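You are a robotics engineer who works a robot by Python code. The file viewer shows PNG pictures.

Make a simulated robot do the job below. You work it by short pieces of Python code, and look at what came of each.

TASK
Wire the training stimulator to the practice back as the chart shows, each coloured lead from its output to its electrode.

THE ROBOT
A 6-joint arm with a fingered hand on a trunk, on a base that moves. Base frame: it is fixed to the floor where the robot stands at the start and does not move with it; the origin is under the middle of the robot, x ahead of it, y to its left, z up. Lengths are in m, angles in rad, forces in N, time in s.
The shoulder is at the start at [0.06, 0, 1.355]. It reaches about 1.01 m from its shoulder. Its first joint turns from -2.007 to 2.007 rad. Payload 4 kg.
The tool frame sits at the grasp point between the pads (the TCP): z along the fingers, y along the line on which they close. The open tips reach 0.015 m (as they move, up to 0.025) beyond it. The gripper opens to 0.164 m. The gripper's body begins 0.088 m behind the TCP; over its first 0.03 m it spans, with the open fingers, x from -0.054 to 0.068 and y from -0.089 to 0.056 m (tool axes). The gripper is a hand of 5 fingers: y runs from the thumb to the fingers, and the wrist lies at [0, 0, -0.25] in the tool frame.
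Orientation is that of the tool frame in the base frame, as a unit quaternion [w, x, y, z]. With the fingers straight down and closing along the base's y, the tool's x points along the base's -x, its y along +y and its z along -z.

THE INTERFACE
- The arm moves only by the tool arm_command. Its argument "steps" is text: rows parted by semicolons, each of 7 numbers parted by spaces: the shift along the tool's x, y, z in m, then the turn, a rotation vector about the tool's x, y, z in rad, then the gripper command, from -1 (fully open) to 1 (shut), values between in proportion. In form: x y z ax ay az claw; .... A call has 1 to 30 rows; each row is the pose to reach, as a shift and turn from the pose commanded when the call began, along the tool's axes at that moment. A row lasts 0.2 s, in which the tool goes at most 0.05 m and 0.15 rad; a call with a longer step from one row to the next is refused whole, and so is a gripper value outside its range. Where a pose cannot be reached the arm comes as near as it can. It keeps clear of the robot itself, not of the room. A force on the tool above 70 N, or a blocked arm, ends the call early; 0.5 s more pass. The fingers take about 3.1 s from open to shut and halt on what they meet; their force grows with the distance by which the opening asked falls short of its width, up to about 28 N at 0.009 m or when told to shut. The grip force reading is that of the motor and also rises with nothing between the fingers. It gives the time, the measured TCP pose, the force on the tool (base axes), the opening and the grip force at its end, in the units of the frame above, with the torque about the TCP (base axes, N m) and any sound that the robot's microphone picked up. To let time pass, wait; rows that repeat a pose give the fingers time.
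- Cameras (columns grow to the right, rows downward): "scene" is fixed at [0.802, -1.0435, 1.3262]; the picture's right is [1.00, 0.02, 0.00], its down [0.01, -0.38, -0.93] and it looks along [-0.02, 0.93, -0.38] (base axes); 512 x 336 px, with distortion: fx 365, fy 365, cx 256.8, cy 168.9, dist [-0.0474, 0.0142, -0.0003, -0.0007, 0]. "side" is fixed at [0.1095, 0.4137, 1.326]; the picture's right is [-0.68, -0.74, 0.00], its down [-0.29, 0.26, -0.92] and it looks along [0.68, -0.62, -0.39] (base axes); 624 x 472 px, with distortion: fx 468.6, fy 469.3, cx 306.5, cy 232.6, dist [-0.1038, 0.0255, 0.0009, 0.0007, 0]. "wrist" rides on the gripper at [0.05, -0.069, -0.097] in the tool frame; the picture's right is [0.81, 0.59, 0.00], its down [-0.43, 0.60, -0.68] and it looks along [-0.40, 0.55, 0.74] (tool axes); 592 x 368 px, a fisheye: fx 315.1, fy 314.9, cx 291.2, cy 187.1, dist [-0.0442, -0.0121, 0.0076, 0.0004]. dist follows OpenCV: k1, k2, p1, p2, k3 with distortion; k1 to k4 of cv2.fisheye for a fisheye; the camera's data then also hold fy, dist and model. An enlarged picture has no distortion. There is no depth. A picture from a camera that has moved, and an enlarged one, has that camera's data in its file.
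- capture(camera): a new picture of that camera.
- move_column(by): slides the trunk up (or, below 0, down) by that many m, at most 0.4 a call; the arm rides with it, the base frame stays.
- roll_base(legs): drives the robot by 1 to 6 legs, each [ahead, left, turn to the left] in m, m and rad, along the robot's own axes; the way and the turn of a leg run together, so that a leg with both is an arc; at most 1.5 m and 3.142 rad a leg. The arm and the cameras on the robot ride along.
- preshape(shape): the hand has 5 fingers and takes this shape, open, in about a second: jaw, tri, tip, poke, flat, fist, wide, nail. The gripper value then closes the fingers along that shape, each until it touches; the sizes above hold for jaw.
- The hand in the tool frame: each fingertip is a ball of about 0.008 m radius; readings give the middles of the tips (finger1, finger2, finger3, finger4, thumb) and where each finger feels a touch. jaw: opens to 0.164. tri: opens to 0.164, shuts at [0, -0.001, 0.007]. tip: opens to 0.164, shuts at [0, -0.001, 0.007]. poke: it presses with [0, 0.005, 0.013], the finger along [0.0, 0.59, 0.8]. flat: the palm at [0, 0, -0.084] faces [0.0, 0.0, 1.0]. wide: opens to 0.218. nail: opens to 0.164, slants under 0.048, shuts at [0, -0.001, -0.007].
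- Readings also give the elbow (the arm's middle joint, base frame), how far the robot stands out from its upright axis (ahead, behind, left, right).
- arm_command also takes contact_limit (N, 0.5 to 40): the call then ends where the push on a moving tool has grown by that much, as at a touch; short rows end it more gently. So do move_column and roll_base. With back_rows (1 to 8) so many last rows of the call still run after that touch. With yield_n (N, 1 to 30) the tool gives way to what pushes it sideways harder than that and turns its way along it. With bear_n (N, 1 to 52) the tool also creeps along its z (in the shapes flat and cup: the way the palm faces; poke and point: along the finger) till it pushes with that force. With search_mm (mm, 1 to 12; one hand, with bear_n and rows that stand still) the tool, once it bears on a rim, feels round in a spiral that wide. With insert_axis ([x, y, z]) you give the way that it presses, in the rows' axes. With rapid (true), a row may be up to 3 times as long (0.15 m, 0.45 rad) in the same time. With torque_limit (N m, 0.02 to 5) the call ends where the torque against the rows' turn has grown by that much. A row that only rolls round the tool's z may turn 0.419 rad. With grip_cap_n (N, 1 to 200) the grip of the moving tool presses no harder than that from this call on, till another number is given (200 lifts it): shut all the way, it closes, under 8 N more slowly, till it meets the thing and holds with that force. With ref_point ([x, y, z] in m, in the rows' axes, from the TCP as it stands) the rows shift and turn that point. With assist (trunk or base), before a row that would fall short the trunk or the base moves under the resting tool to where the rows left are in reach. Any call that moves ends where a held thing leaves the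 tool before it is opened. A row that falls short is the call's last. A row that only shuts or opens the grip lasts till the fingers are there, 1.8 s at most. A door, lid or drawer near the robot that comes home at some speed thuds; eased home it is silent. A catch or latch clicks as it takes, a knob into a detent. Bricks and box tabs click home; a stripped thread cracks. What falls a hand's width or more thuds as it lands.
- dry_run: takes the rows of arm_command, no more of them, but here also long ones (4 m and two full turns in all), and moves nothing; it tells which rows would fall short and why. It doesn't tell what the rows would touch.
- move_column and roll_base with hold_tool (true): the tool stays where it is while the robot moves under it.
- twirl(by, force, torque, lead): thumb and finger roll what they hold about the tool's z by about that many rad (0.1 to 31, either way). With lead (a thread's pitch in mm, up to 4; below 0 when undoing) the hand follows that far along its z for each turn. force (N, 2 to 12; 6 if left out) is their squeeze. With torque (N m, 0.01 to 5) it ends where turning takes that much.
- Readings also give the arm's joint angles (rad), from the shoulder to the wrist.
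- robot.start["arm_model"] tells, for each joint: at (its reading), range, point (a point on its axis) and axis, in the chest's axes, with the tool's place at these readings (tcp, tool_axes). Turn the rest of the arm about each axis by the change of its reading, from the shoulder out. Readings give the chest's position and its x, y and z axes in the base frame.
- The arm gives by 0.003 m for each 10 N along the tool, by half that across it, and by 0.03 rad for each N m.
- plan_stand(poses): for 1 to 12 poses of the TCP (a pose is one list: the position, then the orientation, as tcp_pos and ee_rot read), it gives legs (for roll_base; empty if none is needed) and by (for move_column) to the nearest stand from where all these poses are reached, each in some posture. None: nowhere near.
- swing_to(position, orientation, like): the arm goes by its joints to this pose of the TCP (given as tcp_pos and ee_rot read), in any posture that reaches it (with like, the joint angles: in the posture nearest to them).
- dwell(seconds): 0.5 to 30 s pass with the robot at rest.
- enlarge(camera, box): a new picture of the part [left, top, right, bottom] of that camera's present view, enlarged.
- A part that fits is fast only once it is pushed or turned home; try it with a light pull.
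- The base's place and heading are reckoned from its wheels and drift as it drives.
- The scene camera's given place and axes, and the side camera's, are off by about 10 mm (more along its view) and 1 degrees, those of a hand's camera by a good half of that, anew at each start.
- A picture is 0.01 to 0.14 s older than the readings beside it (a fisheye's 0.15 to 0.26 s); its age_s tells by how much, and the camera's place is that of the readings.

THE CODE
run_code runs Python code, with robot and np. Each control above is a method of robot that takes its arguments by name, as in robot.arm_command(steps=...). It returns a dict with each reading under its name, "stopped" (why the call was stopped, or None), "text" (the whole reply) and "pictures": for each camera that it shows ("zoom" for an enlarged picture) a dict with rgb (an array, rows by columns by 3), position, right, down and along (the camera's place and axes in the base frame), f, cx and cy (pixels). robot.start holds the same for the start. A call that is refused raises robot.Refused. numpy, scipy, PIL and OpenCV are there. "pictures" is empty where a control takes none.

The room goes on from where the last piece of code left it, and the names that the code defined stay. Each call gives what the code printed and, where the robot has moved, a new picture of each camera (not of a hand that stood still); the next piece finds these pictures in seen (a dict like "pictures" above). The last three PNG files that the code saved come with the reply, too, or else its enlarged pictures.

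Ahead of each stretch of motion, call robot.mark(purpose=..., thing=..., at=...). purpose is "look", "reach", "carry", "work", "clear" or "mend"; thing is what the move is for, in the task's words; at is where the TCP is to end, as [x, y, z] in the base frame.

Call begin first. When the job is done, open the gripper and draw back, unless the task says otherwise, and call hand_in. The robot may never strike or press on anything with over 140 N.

Request:
begin()

```text
The code runs in /workdir/runs/start0.
time: 0.0
tcp_pos: [0.3921, -0.3031, 1.1961]
ee_rot: [-0.001, 0.0, 1.0, 0.0]
ft_force: [1.3, 0.4, -0.3]
wrist_torque: [0.03, 0.01, -0.01]
finger_gap: 0.164
grip_force: 0.1
shape: jaw
fingertips: [[0.0848, -0.0276, 0.0072], [0.0532, 0.0733, 0.0069], [-0.053, 0.0731, 0.0072], [-0.0851, -0.0282, 0.0069], [-0.0004, -0.0898, 0.0059]]
joint angles: [0.742, 0.239, 0.0, 2.063, 0.0, 0.84, -2.313]
elbow: [0.1516, -0.0827, 1.6854]
trunk travel left (down, up): [-0.883, 0.107]
robot x, y, heading: [0.0005, 0.0001, -0.001]
stands out: [0.488, 0.308, 0.308, 0.402]
chest position: [0.0007, -0.0007, 1.3545]
chest axes: [[1.0, 0.0, -0.0008], [0.0, 1.0, 0.0002], [0.0008, -0.0002, 1.0]]
at 0 s; pictures: scene, wrist, side
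```

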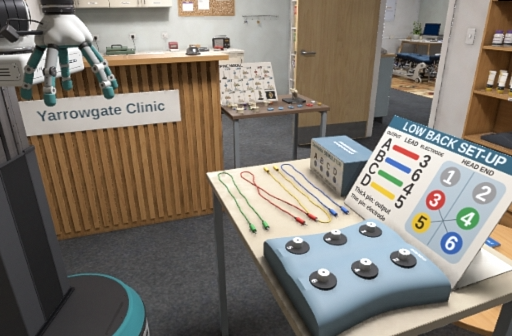

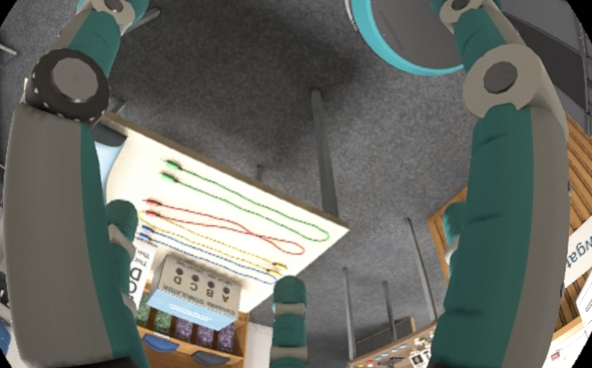

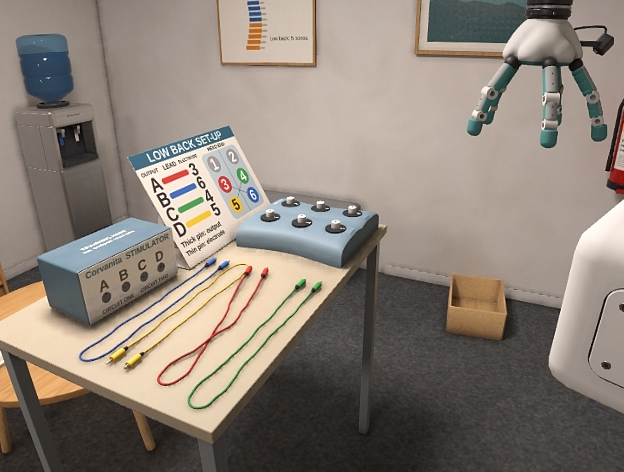

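```python
from PIL import Image
import cv2, json
print(robot.start.keys())
print(robot.start['arm_model'])
for c,p in robot.start['pictures'].items():
    print(c,{k:v for k,v in p.items() if k!='rgb'})
def zoom(cam,box,name=None):
    r=robot.enlarge(camera=cam,box=box)
    p=r['pictures']['zoom']
    if name: Image.fromarray(p['rgb']).save(name)
    return p
z1=zoom('scene',[350,110,512,290],'a.png')
z2=zoom('scene',[255,205,455,336],'b.png')
z3=zoom('scene',[205,130,385,250],'c.png')
print({k:v for k,v in z1.items() if k!='rgb'}, z1['rgb'].shape)
```

```text
dict_keys(['stopped', 'text', 'time', 'tcp_pos', 'ee_rot', 'ft_force', 'wrist_torque', 'finger_gap', 'grip_force', 'shape', 'fingertips', 'joint angles', 'elbow', 'trunk travel left (down, up)', 'robot x, y, heading', 'stands out', 'chest position', 'chest axes', 'pictures', 'arm_model'])
{'at': [0.74194, 0.23946, 0.0, 2.0635, -0.00017, 0.83863, -2.31274], 'range': [[-1.95477, 1.95477], [-0.31416, 2.70526], [0.0, 0.0], [0.03491, 2.56563], [-2.86234, 2.86234], [-1.41372, 1.41372], [-3.00197, 3.00197]], 'point': [[0.059, 0.0002, -0.0996], [0.059, 0.0003, 0.0004], [0.0774, -0.0167, 0.1032], [0.1483, -0.0818, 0.3339], [0.2384, -0.1644, 0.2765], [0.3893, -0.3026, 0.0929], [0.3893, -0.3026, 0.0229]], 'axis': [[0.0008, -0.0002, -1.0], [0.6758, 0.7371, 0.0004], [0.0, 0.0, 0.0], [0.6758, 0.7371, 0.0004], [0.5488, -0.5027, -0.6679], [0.6757, 0.7372, 0.0003], [0.0007, -0.0003, -1.0]], 'slides': [False, False, False, False, False, False, False], 'tcp': [0.3895, -0.3027, -0.1571], 'tool_axes': [[-1.0, 0.0, -0.0007], [0.0, 1.0, -0.0003], [0.0007, -0.0003, -1.0]]}
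scene {'position': array([ 0.802 , -1.0435,  1.3262]), 'right': array([0.9997, 0.023 , 0.    ]), 'down': array([ 0.0087, -0.3779, -0.9258]), 'along': array([-0.0213,  0.9256, -0.378 ]), 'f': 365.0, 'cx': 256.8, 'cy': 168.9, 'fy': 365.0, 'dist': array([-0.0474,  0.0142, -0.0003, -0.0007,  0.    ]), 'model': 'radial', 'age_s': 0.031}
wrist {'position': array([ 0.3426, -0.3722,  1.2939]), 'right': array([-0.8085,  0.5884,  0.0011]), 'down': array([0.434 , 0.595 , 0.6766]), 'along': array([ 0.3975,  0.5475, -0.7364]), 'f': 315.1, 'cx': 291.2, 'cy': 187.1, 'fy': 314.9, 'dist': array([-0.0442, -0.0121,  0.0076,  0.0004]), 'model': 'fisheye', 'age_s': 0.173}
side {'position': array([0.1095, 0.4137, 1.326 ]), 'right': array([-0.6773, -0.7357,  0.    ]), 'down': array([-0.2854,  0.2627, -0.9217]), 'along': array([ 0.6781, -0.6242, -0.3879]), 'f': 468.6, 'cx': 306.5, 'cy': 232.6, 'fy': 469.3, 'dist': array([-0.1038,  0.0255,  0.0009,  0.0007,  0.    ]), 'model': 'radial', 'age_s': 0.035}
{'position': array([ 0.802 , -1.0435,  1.3262]), 'right': array([0.9997, 0.023 , 0.    ]), 'down': array([ 0.0087, -0.3779, -0.9258]), 'along': array([-0.0213,  0.9256, -0.378 ]), 'f': 658.4, 'cx': 30.7, 'cy': 108.5, 'age_s': 0.031} (333, 512, 3)
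at 0 s; pictures: a.png, b.png, c.png
```

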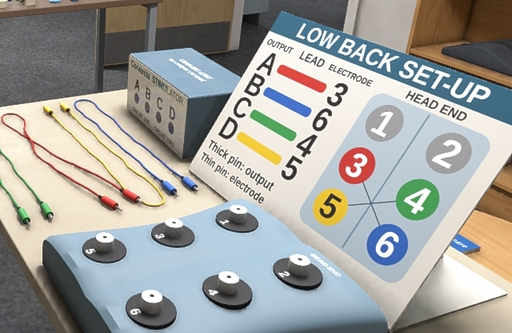

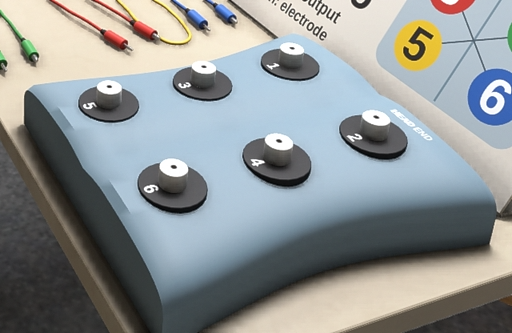

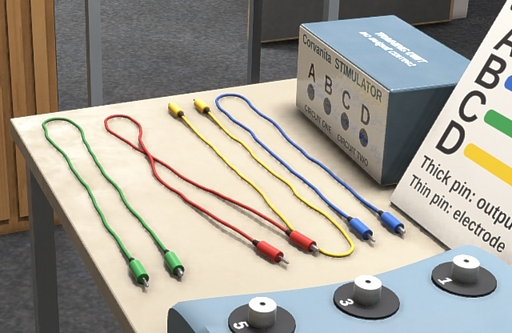

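```python
s1=zoom('side',[30,210,190,330],'a.png')
s2=zoom('side',[190,235,340,315],'b.png')
s3=zoom('side',[230,180,390,280],'c.png')
print(s1['rgb'].shape,s1['f'],s2['rgb'].shape,s2['f'])
```

```text
(471, 624, 3) 1712.0 (471, 624, 3) 1933.0
at 0 s; pictures: a.png, b.png, c.png
```

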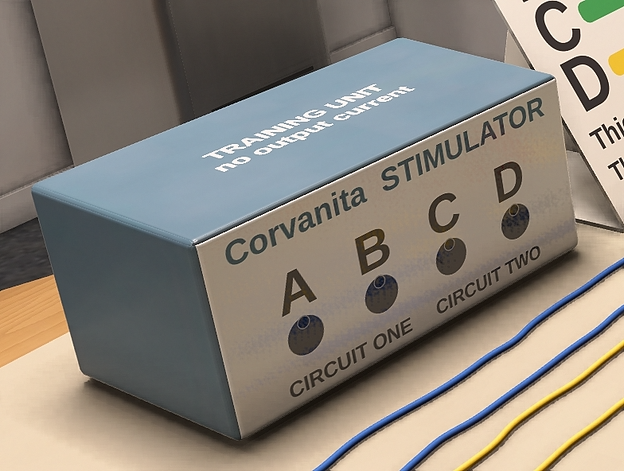

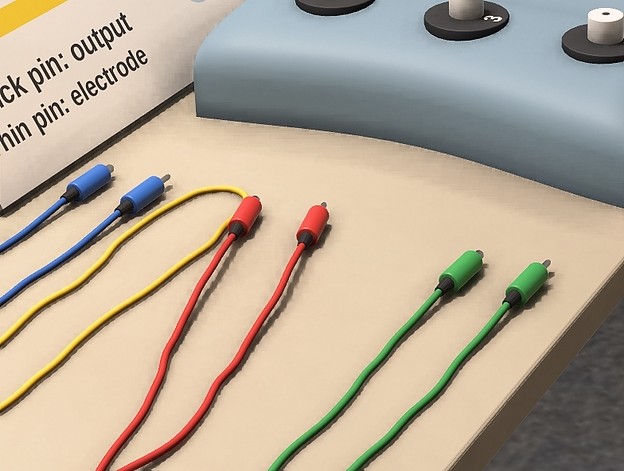

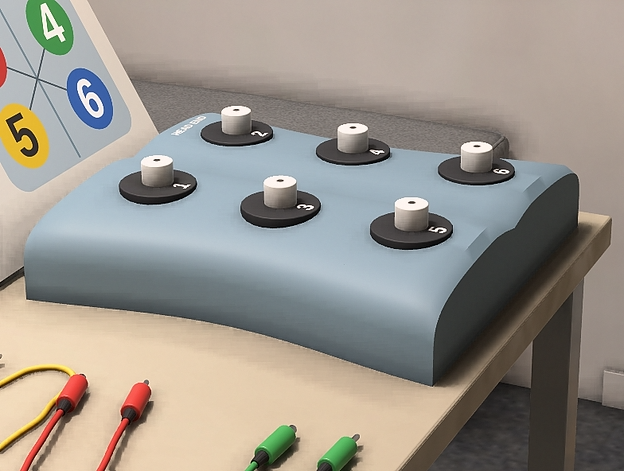

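```python
s4=zoom('side',[195,245,275,305],'a.png')
s5=zoom('side',[255,255,335,315],'b.png')
s6=zoom('side',[90,325,170,385],'c.png')
print(s4['f'])
```

```text
3614.0
at 0 s; pictures: a.png, b.png, c.png
```

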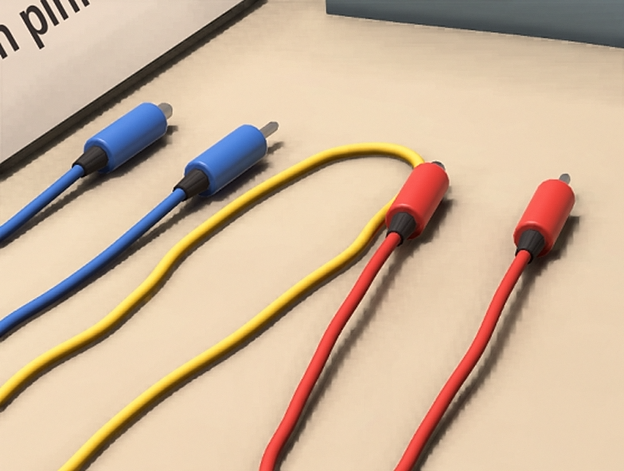

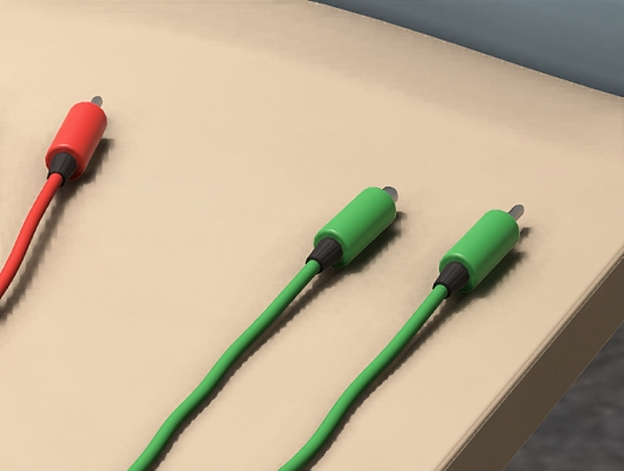

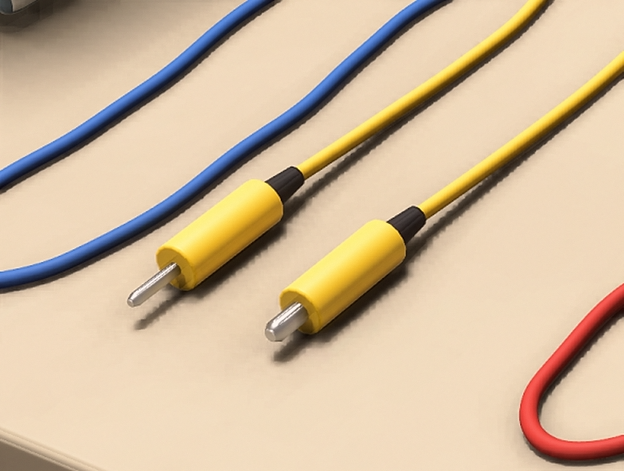

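```python
c4=zoom('scene',[288,195,358,241],'a.png')
c5=zoom('scene',[235,205,305,251],'b.png')
c6=zoom('scene',[302,140,377,200],'c.png')
print(c4['f'])
```

```text
2615.8
at 0 s; pictures: a.png, b.png, c.png
```

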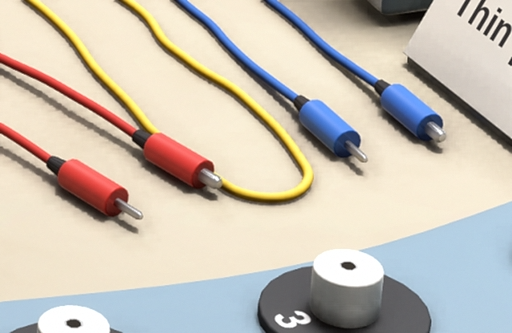

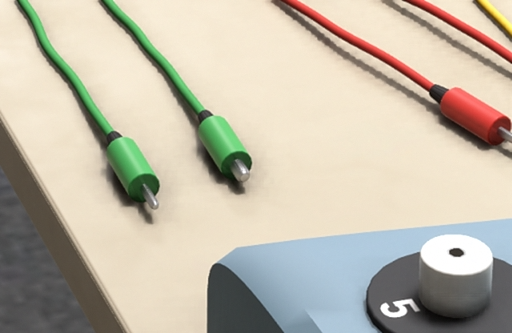

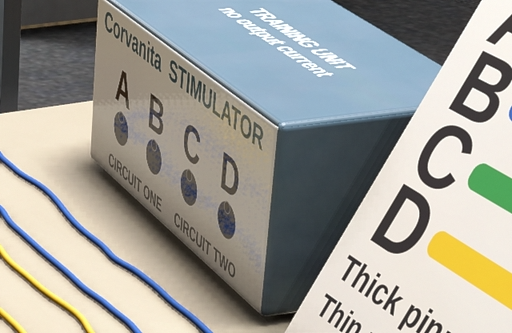

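```python
def ray(p,uv):
    u,v=uv
    if 'dist' in p and p.get('model') is not None:
        K=np.array([[p['f'],0,p['cx']],[0,p.get('fy',p['f']),p['cy']],[0,0,1.]])
        pt=np.array([[[u,v]]],float)
        if p['model']=='fisheye':
            x,y=cv2.fisheye.undistortPoints(pt,K,np.array(p['dist'],float))[0,0]
        else:
            x,y=cv2.undistortPoints(pt,K,np.array(p['dist'],float))[0,0]
    else:
        x=(u-p['cx'])/p['f']; y=(v-p['cy'])/p['f']
    d=x*np.array(p['right'])+y*np.array(p['down'])+np.array(p['along'])
    return np.array(p['position'],float), d/np.linalg.norm(d)
def tri(*obs):
    A=np.zeros((3,3));b=np.zeros(3);rs=[]
    for p,uv in obs:
        o,d=ray(p,uv); M=np.eye(3)-np.outer(d,d);A+=M;b+=M@o;rs.append((o,M))
    X=np.linalg.solve(A,b)
    return X,[float(np.linalg.norm(M@(X-o))) for o,M in rs]
np.set_printoptions(precision=4,suppress=True,linewidth=150)
El_sc={1:(292,48),3:(203,68),5:(108,87),2:(376,117),4:(278,141),6:(173,166)}
El_si={1:(157,160),3:(280,180),5:(411,202),2:(236,110),4:(352,127),6:(477,145)}
for k in sorted(El_sc): print(k,tri((z2,El_sc[k]),(s3,El_si[k])))
O_si={'A':(306,334),'B':(381,294),'C':(451,257),'D':(515,222)}
O_sc={'A':(121,128),'B':(154,156),'C':(188,186),'D':(227,220)}
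for k in O_si: print(k,tri((c6,O_sc[k]),(s1,O_si[k])))
print('stim corners', tri((c6,(276,127)),(s1,(556,78))), tri((c6,(262,313)),(s1,(578,247))),tri((c6,(92,160)),(s1,(241,438))))
print('blue thick tip',tri((c4,(441,138)),(s4,(169,108))),'rear',tri((c4,(378,84)),(s4,(78,168))))
print('blue thin tip',tri((c4,(365,159)),(s4,(276,125))),'rear',tri((c4,(298,100)),(s4,(180,192))))
print('red thick rear',tri((c4,(135,136)),(s4,(396,237))))
print('red thin tip',tri((c4,(141,216)),(s4,(566,176))),'rear',tri((c4,(50,162)),(s4,(525,255))))
print('green thick tip',tri((c5,(244,178)),(s5,(394,190))),'rear',tri((c5,(203,114)),(s5,(315,264))))
print('green thin tip',tri((c5,(155,207)),(s5,(521,208))),'rear',tri((c5,(113,134)),(s5,(442,289))))
s7=zoom('side',[95,255,175,315],'a.png')
c7=zoom('scene',[250,155,320,201],'b.png')
w1=zoom('wrist',[100,140,360,330],'c.png')
```

```text
1 (array([ 1.0471, -0.3154,  0.8933]), [0.0012488523500893615, 0.0012488523500893424])
2 (array([ 1.0867, -0.4227,  0.8945]), [0.00010041842014653327, 0.00010041842014660547])
3 (array([ 0.9592, -0.351 ,  0.8934]), [0.0007533589988030871, 0.0007533589988032209])
4 (array([ 0.9988, -0.4575,  0.8954]), [3.179327863143341e-05, 3.179327863080728e-05])
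5 (array([ 0.8714, -0.3856,  0.8943]), [0.0016318827983622425, 0.0016318827983622798])
6 (array([ 0.9111, -0.4932,  0.8969]), [0.0013136796715727363, 0.0013136796715728723])
A (array([0.9796, 0.1676, 0.8505]), [0.00587740413360538, 0.005877404133605476])
B (array([0.9941, 0.1199, 0.8507]), [0.005683210929804743, 0.0056832109298047715])
C (array([1.0078, 0.0719, 0.8512]), [0.005381924660006225, 0.005381924660006461])
D (array([1.023 , 0.0236, 0.8512]), [0.004718674937278309, 0.004718674937278199])
stim corners (array([ 1.0366, -0.0217,  0.9281]), [0.0027881635342983237, 0.0027881635342980483]) (array([ 1.0372, -0.0212,  0.8131]), [0.005710152386303585, 0.005710152386303425]) (array([0.9683, 0.2129, 0.8099]), [0.005712664446444663, 0.005712664446444363])
blue thick tip (array([ 1.0399, -0.1323,  0.8148]), [0.0037473364086707834, 0.003747336408670582]) rear (array([ 1.0232, -0.0882,  0.8148]), [0.004065559703016355, 0.00406555970301639])
blue thin tip (array([ 1.0063, -0.1506,  0.815 ]), [0.0041697910123741225, 0.004169791012373865]) rear (array([ 0.9881, -0.1028,  0.8147]), [0.004248291154143681, 0.004248291154143662])
red thick rear (array([ 0.9187, -0.1342,  0.8148]), [0.0043849271670481655, 0.004384927167048163])
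red thin tip (array([ 0.9145, -0.1959,  0.8155]), [0.004342590619089771, 0.0043425906190899055]) rear (array([ 0.8834, -0.1556,  0.8149]), [0.004554028649563303, 0.004554028649563307])
green thick tip (array([ 0.8096, -0.2225,  0.8159]), [0.005078989804252923, 0.005078989804252994]) rear (array([ 0.794 , -0.1773,  0.8155]), [0.0056178456119855965, 0.00561784561198549])
green thin tip (array([ 0.7773, -0.2424,  0.8156]), [0.005493903000962507, 0.005493903000962566]) rear (array([ 0.7599, -0.1937,  0.8157]), [0.006254942706536604, 0.006254942706536685])
at 0 s; pictures: a.png, b.png, c.png
```

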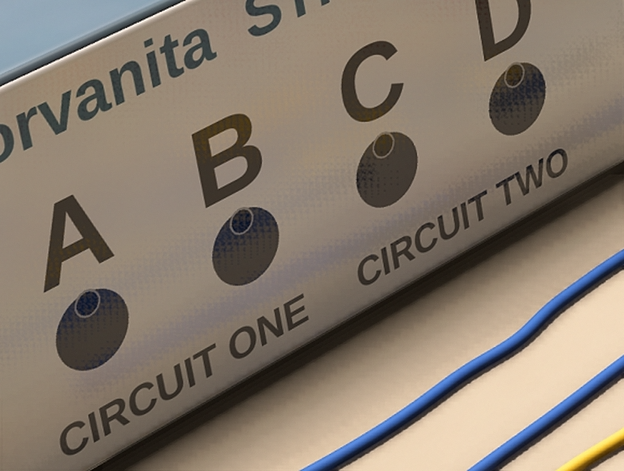

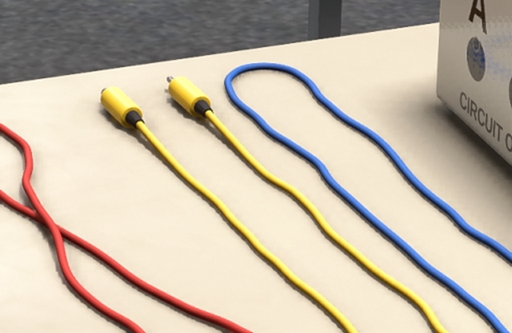

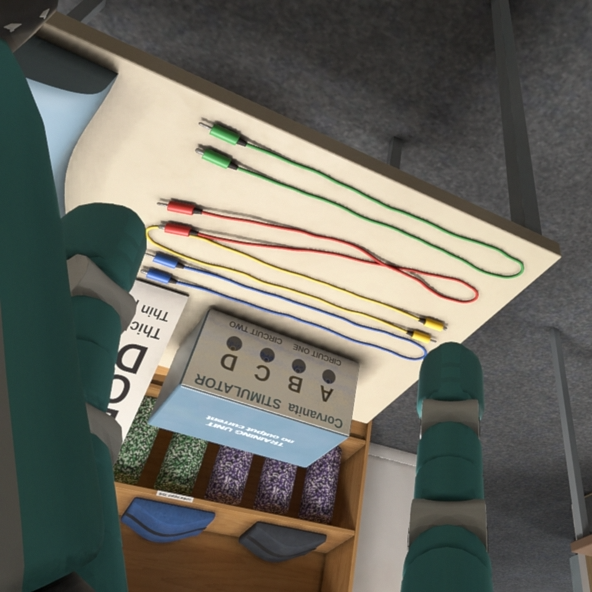

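```python
h1=zoom('scene',[10,0,130,120],'a.png')
h2=zoom('side',[455,0,624,160],'b.png')
from scipy.spatial.transform import Rotation as Rot
def Rq(q): return Rot.from_quat([q[1],q[2],q[3],q[0]]).as_matrix()
def qR(R):
    q=Rot.from_matrix(R).as_quat(); return [float(q[3]),float(q[0]),float(q[1]),float(q[2])]
def proj(p,X):
    X=np.atleast_2d(X)-np.array(p['position'])
    c=np.stack([X@np.array(p['right']),X@np.array(p['down']),X@np.array(p['along'])],1)
    if p.get('model') is not None:
        K=np.array([[p['f'],0,p['cx']],[0,p.get('fy',p['f']),p['cy']],[0,0,1.]])
        if p['model']=='fisheye':
            return cv2.fisheye.projectPoints(c[:,None,:],np.zeros(3),np.zeros(3),K,np.array(p['dist'],float))[0][:,0]
        return cv2.projectPoints(c,np.zeros(3),np.zeros(3),K,np.array(p['dist'],float))[0][:,0]
    return np.stack([p['cx']+p['f']*c[:,0]/c[:,2],p['cy']+p['f']*c[:,1]/c[:,2]],1)
st=robot.start
tips0=np.array(st['tcp_pos'])+np.array(st['fingertips'])@Rq(st['ee_rot']).T
print(tips0)
print(proj(h1,tips0)); print(proj(h2,tips0)); print(proj(st['pictures']['wrist'],tips0))
print({k:v for k,v in h1.items() if k!='rgb'})
print({k:v for k,v in w1.items() if k!='rgb'})
```

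```text
[[ 0.3073 -0.3307  1.1891]
 [ 0.3389 -0.2298  1.1893]
 [ 0.4451 -0.23    1.1888]
 [ 0.4772 -0.3313  1.189 ]
 [ 0.3925 -0.3929  1.1902]]
[[ 67.3171 265.736 ]
 [181.857  242.5811]
 [308.395  243.7421]
 [295.3264 266.9597]
 [132.6145 282.0804]]
[[505.0162 425.7101]
 [362.6207 444.7078]
 [161.2261 413.39  ]
 [197.4629 382.6778]
 [382.5315 386.8671]]
[[442.2602  11.266 ]
 [450.851  209.8302]
 [292.2829 277.324 ]
 [133.9212 208.9382]
 [139.1682  11.4906]]
{'position': array([ 0.802 , -1.0435,  1.3262]), 'right': array([0.9997, 0.023 , 0.    ]), 'down': array([ 0.0087, -0.3779, -0.9258]), 'along': array([-0.0213,  0.9256, -0.378 ]), 'f': 979.8, 'cx': 716.1, 'cy': 464.8, 'age_s': 0.031}
{'position': array([ 0.3426, -0.3722,  1.2939]), 'right': array([-0.8085,  0.5884,  0.0011]), 'down': array([0.434 , 0.595 , 0.6766]), 'along': array([ 0.3975,  0.5475, -0.7364]), 'f': 571.4, 'cx': 453.2, 'cy': 177.0, 'age_s': 0.173}
at 0 s; pictures: a.png, b.png
```

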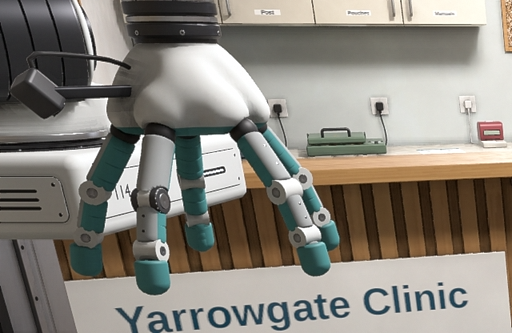

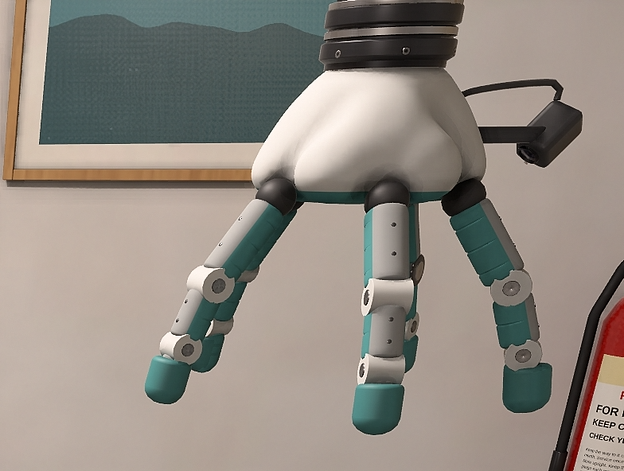

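```python
robot.mark(purpose="reach",thing="red lead's thick plug",at=[0.93,-0.155,0.82])
r=robot.preshape(shape='tip')
print(r['text'])
h3=zoom('scene',[0,0,140,120],'a.png')
h4=zoom('side',[435,0,624,160],'b.png')
```

```text
time: 0.9
tcp_pos: [0.392, -0.3034, 1.1964]
ee_rot: [-0.001, 0.0, 1.0, 0.0]
ft_force: [0.1, 0.0, -0.2]
wrist_torque: [0.01, 0.0, 0.02]
finger_gap: 0.164
grip_force: 0.1
shape: tip
fingertips: [[0.1094, -0.0361, -0.0094], [0.0532, 0.0733, 0.0069], [-0.053, 0.0731, 0.0072], [-0.1105, -0.0357, -0.0087], [-0.0004, -0.0898, 0.0059]]
joint angles: [0.742, 0.239, 0.0, 2.063, 0.0, 0.84, -2.313]
elbow: [0.1516, -0.0827, 1.6854]
trunk travel left (down, up): [-0.883, 0.107]
robot x, y, heading: [0.0005, 0.0001, -0.001]
stands out: [0.515, 0.308, 0.308, 0.403]
chest position: [0.0007, -0.0007, 1.3545]
chest axes: [[1.0, 0.0, -0.0008], [0.0, 1.0, 0.0002], [0.0008, -0.0002, 1.0]]
at 1 s; pictures: scene, wrist, side, a.png, b.png
```

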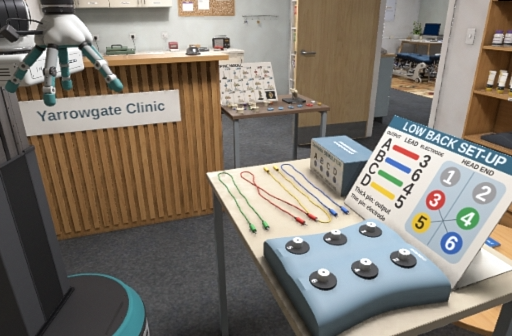

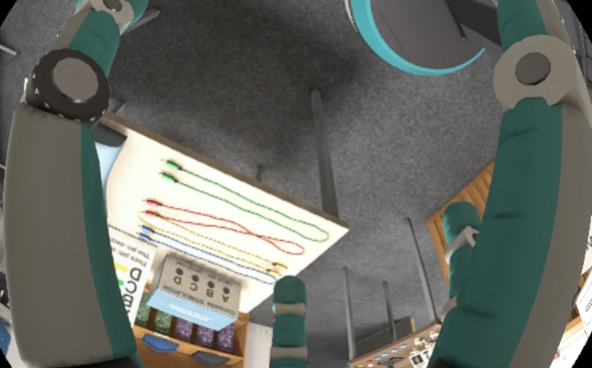

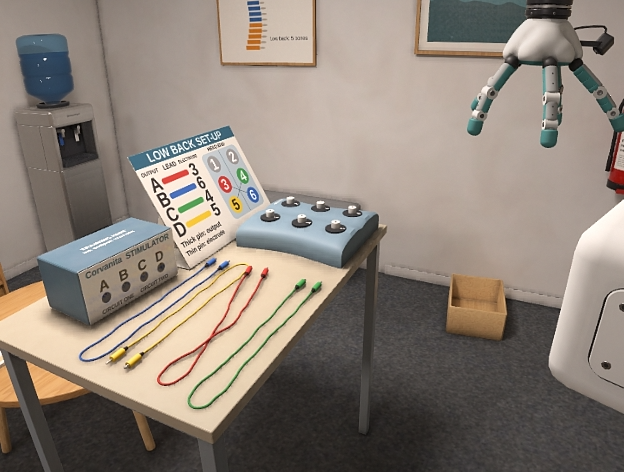

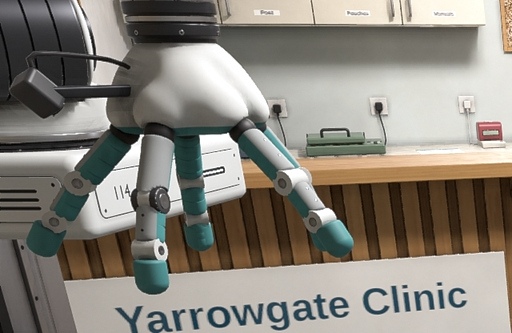

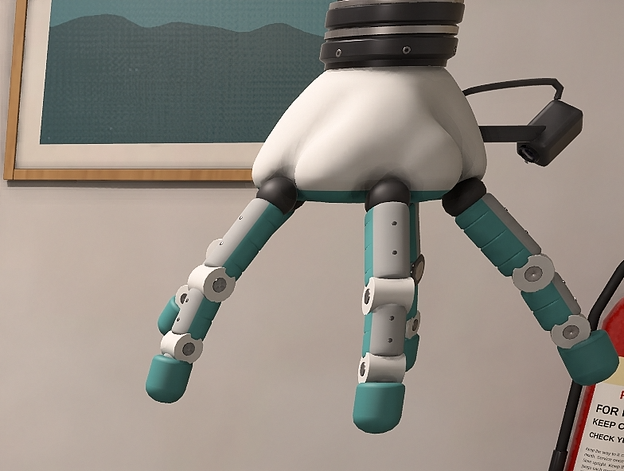

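```python
s8=zoom('side',[115,125,275,285],'a.png')
c8=zoom('scene',[330,105,512,300],'b.png')
s9=zoom('side',[0,300,260,472],'c.png')
w2=zoom('wrist',[100,140,360,330])
print(s8['f'],c8['f'],s9['f'])
```

```text
1351.4 607.4 1037.7
at 1 s; pictures: a.png, b.png, c.png
```

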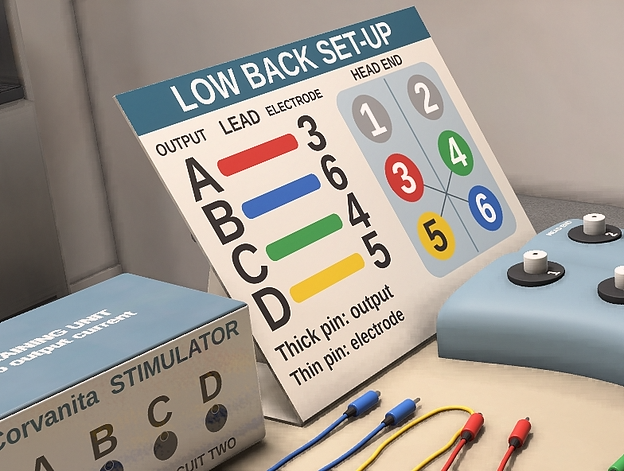

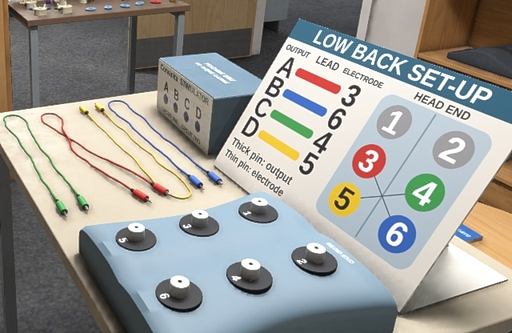

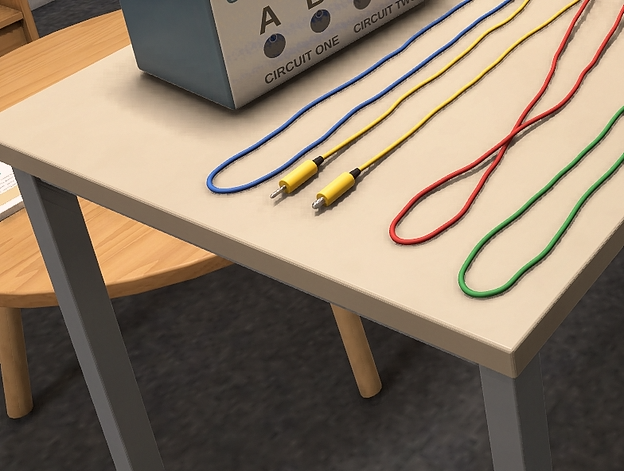

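```python
import time
t0=time.time()
w3=zoom('wrist',[135,150,205,250],'a.png')
w4=zoom('wrist',[150,240,260,335],'b.png')
w5=zoom('wrist',[255,205,360,295],'c.png')
print(time.time()-t0,w3['f'],w4['f'],w5['f'])
```

```text
5.553422689437866 1660.5 1349.3 1670.9
at 1 s; pictures: a.png, b.png, c.png
```

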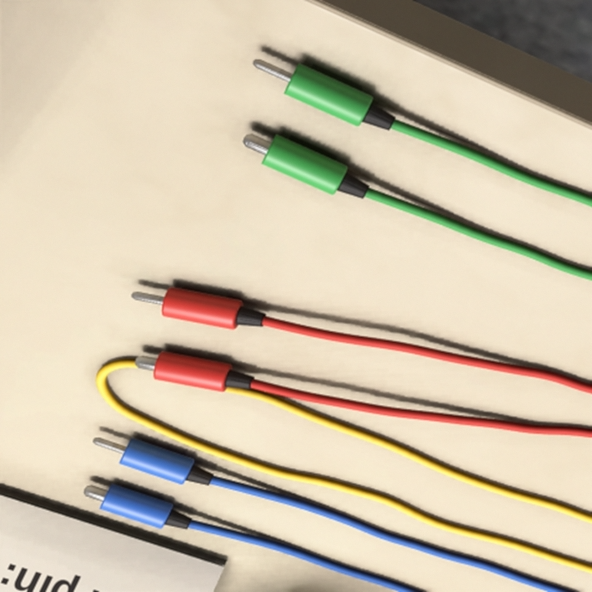

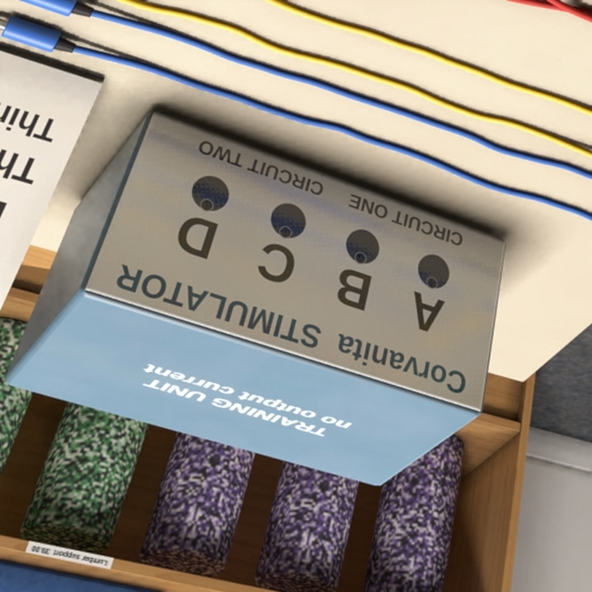

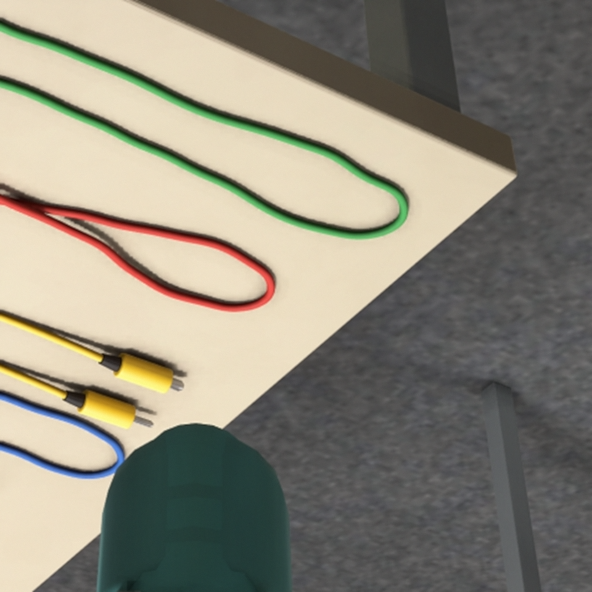

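```python
from scipy.optimize import least_squares
def nrm(p,uv):
    o,d=ray(p,uv); c=np.array([d@np.array(p['right']),d@np.array(p['down']),d@np.array(p['along'])])
    return c/np.linalg.norm(c)
def camR(p):
    M=np.stack([p['right'],p['down'],p['along']],1).astype(float)
    U,_,Vt=np.linalg.svd(M); return U@Vt
OBS={} # name -> list of (cam, pic, uv, sigma px)
def add(n,*l):
    OBS.setdefault(n,[])
    for cam,p,uv in l: OBS[n].append((cam,p,uv))
for k in El_sc: add('E%d'%k,('scene',z2,El_sc[k]),('side',s3,El_si[k]))
for k,uv,uw in zip('ABCD',[(92,329),(245,246),(387,169),(517,98)],[(434,271),(362,246),(288,220),(210,193)]):
    add('disc'+k,('scene',c6,O_sc[k]),('side',s7,uv),('wrist',w4,uw))
for k,uv,uw in zip('ABCD',[(87,303),(241,221),(383,145),(514,76)],[(433,286),(360,260),(286,234),(208,206)]):
    add('hole'+k,('side',s7,uv),('wrist',w4,uw))
add('stTR',('scene',c6,(276,127)),('side',s1,(556,78)),('wrist',w4,(85,291)))
add('stTL',('side',s1,(193,244)),('wrist',w4,(480,412)))
add('stBR',('scene',c6,(262,313)),('side',s1,(578,247)),('wrist',w4,(152,111)))
add('stBL',('scene',c6,(92,160)),('side',s1,(241,438)),('wrist',w4,(505,237)))
add('stTLb',('side',s1,(32,187)),('wrist',w4,(379,486)))
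add('stTRb',('side',s1,(400,38)),('wrist',w4,(5,382)))
add('Bk_t',('scene',c4,(441,137)),('side',s4,(169,108)),('wrist',w3,(86,491)))
add('Bk_r',('scene',c4,(378,84)),('side',s4,(78,168)),('wrist',w3,(189,523)))
add('Bn_t',('scene',c4,(365,159)),('side',s4,(276,125)),('wrist',w3,(95,442)))
add('Bn_r',('scene',c4,(298,100)),('side',s4,(180,192)),('wrist',w3,(211,480)))
add('Rk_t',('scene',c4,(219,183)),('wrist',w3,(137,362)))
add('Rk_r',('scene',c4,(135,136)),('side',s4,(396,237)),('wrist',w3,(250,384)))
add('Rn_t',('scene',c4,(141,216)),('side',s4,(566,176)),('wrist',w3,(133,296)))
add('Rn_r',('scene',c4,(50,162)),('side',s4,(525,255)),('wrist',w3,(263,320)))
add('Gk_t',('scene',c5,(244,177)),('side',s5,(394,190)),('wrist',w3,(245,141)))
add('Gk_r',('scene',c5,(203,114)),('side',s5,(315,264)),('wrist',w3,(366,191)))
add('Gn_t',('scene',c5,(155,207)),('side',s5,(521,208)),('wrist',w3,(254,63)))
add('Gn_r',('scene',c5,(113,134)),('side',s5,(442,289)),('wrist',w3,(391,124)))
add('Yk_t',('scene',c7,(102,89)),('side',s6,(270,334)),('wrist',w5,(183,386)))
add('Yk_r',('scene',c7,(140,124)),('side',s6,(422,213)),('wrist',w5,(102,360)))
add('Yn_t',('scene',c7,(168,77)),('side',s6,(130,303)),('wrist',w5,(152,424)))
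add('Yn_r',('scene',c7,(209,113)),('side',s6,(300,173)),('wrist',w5,(66,396)))
add('tabC',('scene',z3,(10,119)),('side',s9,(514,351)),('wrist',w5,(517,175)))
add('chTL',('scene',c8,(299,18)),('side',s8,(114,95)))
add('chBL',('scene',c4,(406,55)),('side',s8,(303,421)),('wrist',w4,(103,82)))
add('ch3',('scene',c8,(369,161)),('side',s8,(405,177)))
add('ch4',('scene',c8,(425,193)),('side',s8,(456,153)))
add('ch5',('scene',c8,(345,199)),('side',s8,(436,236)))
add('ch6',('scene',c8,(398,234)),('side',s8,(486,207)))
add('ch2',('scene',c8,(454,150)),('side',s8,(427,97)))
add('ch1',('scene',c8,(393,121)),('side',s8,(372,118)))
KNOWN=[('scene',h1,(87,264),tips0[0]),('scene',h1,(200,239),tips0[1]),('scene',h1,(315,263),tips0[3]),('scene',h1,(153,281),tips0[4]),
       ('side',h2,(527,395),tips0[0]),('side',h2,(377,415),tips0[1]),('side',h2,(164,387),tips0[2])]
names=list(OBS)
def corr(p,dx):
    q=dict(p); R=Rot.from_rotvec(dx[3:]).as_matrix()@camR(p)
    q['position']=np.array(p['position'])+dx[:3]; q['right'],q['down'],q['along']=R.T
    return q
cams=['scene','side','wrist']
def res(x):
    out=[]; D={c:x[6*i:6*i+6] for i,c in enumerate(cams)}; P=dict(zip(names,x[18:].reshape(-1,3)))
    for n in names:
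        for cam,p,uv in OBS[n]:
            out+=list((proj(corr(p,D[cam]),P[n])[0]-uv)/max(1.2,p['f']/1300))
    for cam,p,uv,X in KNOWN: out+=list((proj(corr(p,D[cam]),X)[0]-uv)/2.5)
    for c in cams:
        s=0.6 if c=='wrist' else 1
        out+=list(D[c][:3]/(0.008*s))+list(D[c][3:]/(0.012*s))
    zs=np.array([P[n][2] for n in names if n[-2:] in('_t','_r')]); out+=list((zs-zs.mean())/0.0005)
    zs=np.array([P['hole'+k][2] for k in 'ABCD']); out+=list((zs-zs.mean())/0.0003)
    return np.array(out)
x0=np.concatenate([np.zeros(18)]+[tri(*[(p,uv) for _,p,uv in OBS[n]])[0] for n in names])
sol=least_squares(res,x0)
print(sol.cost,len(sol.fun)); print(sol.x[:18].reshape(3,6))
D0={c:sol.x[6*i:6*i+6] for i,c in enumerate(cams)}; P0=dict(zip(names,sol.x[18:].reshape(-1,3)))
for n in names: print(n,P0[n],[np.round(proj(corr(p,D0[cam]),P0[n])[0]-uv,1).tolist() for cam,p,uv in OBS[n]])
for cam,p,uv,X in KNOWN: print(proj(corr(p,D0[cam]),X)[0]-uv)
```

```text
38.58179151056579 280
[[-0.0016 -0.0025  0.0036 -0.0088  0.0058  0.0107]
 [ 0.0089 -0.0154 -0.0107  0.0125 -0.005  -0.0013]
 [ 0.0035  0.0055 -0.0103 -0.0151  0.0003 -0.0004]]
E1 [ 1.0379 -0.3125  0.8861] [[-0.1, 0.2], [-0.1, -0.2]]
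E3 [ 0.9505 -0.3466  0.8857] [[0.6, -0.7], [0.6, 0.7]]
E5 [ 0.863  -0.3796  0.886 ] [[0.6, -0.5], [0.6, 0.5]]
E2 [ 1.0791 -0.4191  0.8862] [[-0.1, 0.1], [-0.1, -0.1]]
E4 [ 0.9916 -0.4525  0.8862] [[0.3, -0.4], [0.4, 0.4]]
E6 [ 0.9041 -0.4868  0.8869] [[-0.1, 0.1], [-0.1, -0.1]]
discA [0.965  0.162  0.8481] [[-0.1, 0.0], [0.1, 0.3], [-0.1, 0.1]]
discB [0.9802 0.1148 0.848 ] [[0.2, 0.6], [0.4, -0.2], [0.3, 0.4]]
discC [0.9944 0.0676 0.8483] [[0.4, 0.7], [0.8, -0.1], [0.4, 0.5]]
discD [1.0098 0.0205 0.8479] [[0.0, -0.0], [0.3, 0.6], [-0.1, 0.2]]
holeA [0.9641 0.1625 0.857 ] [[-1.9, -1.3], [0.1, -1.9]]
holeB [0.9794 0.115  0.8568] [[-0.7, -2.5], [0.5, -0.7]]
holeC [0.9937 0.0681 0.8569] [[-0.6, -1.5], [0.3, -0.5]]
holeD [1.0079 0.0211 0.8568] [[0.2, -1.6], [0.3, 0.1]]
stTR [ 1.0235 -0.0238  0.924 ] [[0.7, -1.0], [0.1, -0.4], [0.4, -0.8]]
stTL [0.9533 0.2076 0.9236] [[0.2, 0.5], [-0.2, 0.4]]
stBR [ 1.0251 -0.0238  0.8094] [[0.0, 1.9], [-0.1, -1.7], [1.0, 0.2]]
stBL [0.9531 0.2064 0.8086] [[0.2, -1.9], [1.3, 2.9], [-1.5, 1.8]]
stTLb [1.0805 0.2477 0.9245] [[-0.4, -1.2], [0.4, -1.1]]
stTRb [1.1547 0.0162 0.9238] [[0.2, 0.5], [-0.1, 0.4]]
Bk_t [ 1.0287 -0.1317  0.8101] [[-0.2, -0.2], [-1.1, 0.3], [-0.2, -0.5]]
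Bk_r [ 1.0115 -0.0892  0.81  ] [[0.2, 0.9], [2.0, 1.3], [0.1, 1.2]]
Bn_t [ 0.9955 -0.1495  0.8101] [[-0.7, -0.2], [-1.9, -0.5], [-0.3, -0.5]]
Bn_r [ 0.9767 -0.103   0.81  ] [[-0.1, 0.3], [0.8, 0.8], [-0.1, 0.5]]
Rk_t [ 0.9366 -0.1693  0.81  ] [[-0.4, 0.3], [-0.1, 0.2]]
Rk_r [ 0.9084 -0.1334  0.8102] [[1.4, -0.6], [0.1, -0.7], [0.5, -0.8]]
Rn_t [ 0.9044 -0.1937  0.81  ] [[-0.6, -0.1], [-0.4, -0.2], [-0.2, 0.1]]
Rn_r [ 0.8731 -0.1543  0.8099] [[0.3, -0.4], [1.0, -0.2], [0.1, 0.2]]
Gk_t [ 0.8    -0.2184  0.8102] [[-0.0, -0.9], [-2.2, 0.6], [-0.1, -0.9]]
Gk_r [ 0.784  -0.1754  0.81  ] [[-0.5, 1.4], [1.4, -0.1], [-0.0, 1.0]]
Gn_t [ 0.7681 -0.2388  0.8099] [[0.1, -0.9], [-0.5, -1.5], [0.1, -0.4]]
Gn_r [ 0.7504 -0.1916  0.8101] [[-0.4, 2.2], [0.3, -1.6], [0.4, 0.6]]
Yk_t [0.7817 0.2098 0.8101] [[1.7, 1.1], [1.5, 1.0], [0.5, 0.9]]
Yk_r [0.7999 0.1666 0.8103] [[-1.3, -0.9], [-1.9, 0.1], [-0.7, -1.3]]
Yn_t [0.8152 0.2284 0.8098] [[0.6, 0.4], [0.9, -0.6], [0.6, 0.8]]
Yn_r [0.8346 0.1811 0.8102] [[-1.4, -0.6], [-1.2, 0.6], [-0.9, -0.6]]
tabC [0.5706 0.1713 0.8029] [[-0.2, -0.3], [-0.3, -0.2], [0.0, -0.3]]
chTL [ 1.1639 -0.0024  1.0661] [[-0.0, 0.0], [-0.0, -0.0]]
chBL [ 1.0281 -0.0587  0.8082] [[-1.3, -0.7], [-0.2, 1.9], [-1.3, 0.6]]
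ch3 [ 1.1925 -0.2786  0.9326] [[0.0, -0.1], [0.0, 0.0]]
ch4 [ 1.2272 -0.3632  0.9319] [[0.1, -0.1], [0.1, 0.1]]
ch5 [ 1.1642 -0.2899  0.8771] [[-0.2, 0.3], [-0.1, -0.2]]
ch6 [ 1.1985 -0.3758  0.8781] [[-0.0, 0.1], [-0.0, -0.0]]
ch2 [ 1.256  -0.3523  0.9871] [[-0.1, 0.2], [-0.1, -0.1]]
ch1 [ 1.2206 -0.2652  0.988 ] [[0.0, -0.1], [0.0, 0.0]]
[ 1.3272 -0.2895]
[0.1706 0.7977]
[-2.3122  1.06  ]
[ 0.0058 -0.9704]
[-3.5119 -0.064 ]
[-0.2441  0.5376]
[3.0235 0.4473]
at 1 s; pictures: none, as the robot has not moved
```

```python
def onplane(p,uv,z):
    o,d=ray(p,uv); return o+d*(z-o[2])/d[2]
ZT=0.8029
sp=robot.start['pictures']
S=lambda p:corr(p,D0['side']); C=lambda p:corr(p,D0['scene']); W=lambda p:corr(p,D0['wrist'])
a=P0['tabC']; b=onplane(S(s3),(611,216),ZT); c=onplane(W(w1),(50,16),ZT)
print('table',a,b,c,np.degrees(np.arctan2(*(b-a)[[0,1]])), np.degrees(np.arctan2(*(c-a)[[0,1]])))
TH=np.arctan2((b-a)[0],-(b-a)[1]); print('TH',TH,np.degrees(TH))
U=np.array([np.cos(TH),np.sin(TH),0]);V=np.array([-np.sin(TH),np.cos(TH),0]);Z=np.array([0,0,1.])
def tb(X): return np.array([X@U,X@V,X[2]-ZT])
for n in names: print(n,tb(P0[n]))
for k in ['Bk','Bn','Rk','Rn','Gk','Gn','Yk','Yn']:
    d=tb(P0[k+'_t'])-tb(P0[k+'_r']); print(k,np.linalg.norm(d),np.degrees(np.arctan2(d[1],d[0])))
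d=tb(P0['stTL'])-tb(P0['stTR']); print('stim dir',np.degrees(np.arctan2(d[1],d[0])))
print('back corners',tb(onplane(S(s3),(26,298),ZT)),tb(onplane(S(s3),(433,386),ZT)),tb(onplane(C(z2),(490,250),ZT)))
def topview(p,z,ur=(0.55,1.2),vr=(-0.95,0.05),res=0.001):
    vs=np.arange(vr[1],vr[0],-res);us=np.arange(ur[1],ur[0],-res)
    vv,uu=np.meshgrid(vs,us); X=uu[...,None]*U+vv[...,None]*V+(ZT+z)*Z
    uv=proj(p,X.reshape(-1,3)).reshape(X.shape[0],X.shape[1],2).astype(np.float32)
    im=cv2.remap(np.ascontiguousarray(p['rgb']),uv[...,0],uv[...,1],cv2.INTER_LINEAR)
    for u in np.arange(np.ceil(ur[0]*10)/10,ur[1],0.1):
        y=int((ur[1]-u)/res); cv2.line(im,(0,y),(12,y),(255,0,255),1); cv2.putText(im,'%.1f'%u,(14,y+4),0,0.4,(255,0,255))
    for v in np.arange(np.ceil(vr[0]*10)/10,vr[1],0.1):
        x=int((vr[1]-v)/res); cv2.line(im,(x,0),(x,12),(255,0,255),1); cv2.putText(im,'%.1f'%v,(x-14,24),0,0.4,(255,0,255))
    return im
sA=zoom('side',[50,190,400,440])
Image.fromarray(topview(S(sA),0.003)).save('a.png')
```

```text
table [0.5706 0.1713 0.8029] [ 0.8845 -0.6161  0.8029] [ 0.7843 -0.3925  0.8029] 158.26469869926117 159.2452065522951
TH 0.3793525716108988 21.73530130073883
E1 [ 0.8484 -0.6746  0.0832]
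E3 [ 0.7546 -0.674   0.0828]
E5 [ 0.661  -0.6722  0.0831]
E2 [ 0.8472 -0.7889  0.0833]
E4 [ 0.7535 -0.7876  0.0833]
E6 [ 0.6596 -0.787   0.084 ]
discA [ 0.9564 -0.2068  0.0452]
discB [ 0.953  -0.2563  0.0451]
discC [ 0.9487 -0.3055  0.0454]
discD [ 0.9456 -0.3549  0.045 ]
holeA [ 0.9557 -0.2061  0.0541]
holeB [ 0.9524 -0.2558  0.0539]
holeC [ 0.9483 -0.3047  0.054 ]
holeD [ 0.9441 -0.3536  0.0539]
stTR [ 0.9419 -0.4012  0.1211]
stTL [ 0.9624 -0.1602  0.1207]
stBR [ 0.9434 -0.4017  0.0065]
stBL [ 0.9618 -0.1612  0.0057]
stTLb [ 1.0954 -0.1701  0.1216]
stTRb [ 1.0786 -0.4126  0.1209]
Bk_t [ 0.9068 -0.5032  0.0072]
Bk_r [ 0.9066 -0.4575  0.0071]
Bn_t [ 0.8694 -0.5075  0.0072]
Bn_r [ 0.8691 -0.4573  0.0071]
Rk_t [ 0.8073 -0.5041  0.0071]
Rk_r [ 0.7944 -0.4603  0.0073]
Rn_t [ 0.7683 -0.5148  0.0071]
Rn_r [ 0.7539 -0.4666  0.007 ]
Gk_t [ 0.6623 -0.4992  0.0073]
Gk_r [ 0.6633 -0.4532  0.0071]
Gn_t [ 0.6251 -0.5063  0.007 ]
Gn_r [ 0.6261 -0.4558  0.0072]
Yk_t [ 0.8038 -0.0946  0.0072]
Yk_r [ 0.8047 -0.1415  0.0074]
Yn_t [ 0.8419 -0.0897  0.0069]
Yn_r [ 0.8423 -0.1408  0.0073]
tabC [ 0.5935 -0.0522 -0.    ]
chTL [ 1.0802 -0.4333  0.2632]
chBL [ 0.9333 -0.4353  0.0053]
ch3 [ 1.0046 -0.7004  0.1297]
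ch4 [ 1.0054 -0.7919  0.129 ]
ch5 [ 0.9741 -0.7004  0.0742]
ch6 [ 0.9741 -0.7929  0.0752]
ch2 [ 1.0362 -0.7924  0.1842]
ch1 [ 1.0356 -0.6984  0.1851]
Bk 0.04578427301398747 -89.76614300342325
Bn 0.05018921617929905 -89.65407684999884
Rk 0.04561944907997612 -73.59787655955634
Rn 0.05035754369591554 -73.27723233996394
Gk 0.04592639288312769 -91.27833163048378
Gn 0.05044279296002102 -91.1704545062668
Yk 0.04686079690911024 91.08826471679592
Yn 0.05108551218954582 90.49253359823561
stim dir 85.14934748749016
back corners [ 0.9112 -0.5993  0.    ] [ 0.6132 -0.5924  0.    ] [ 0.9018 -0.8735  0.    ]
at 1 s; pictures: a.png
```

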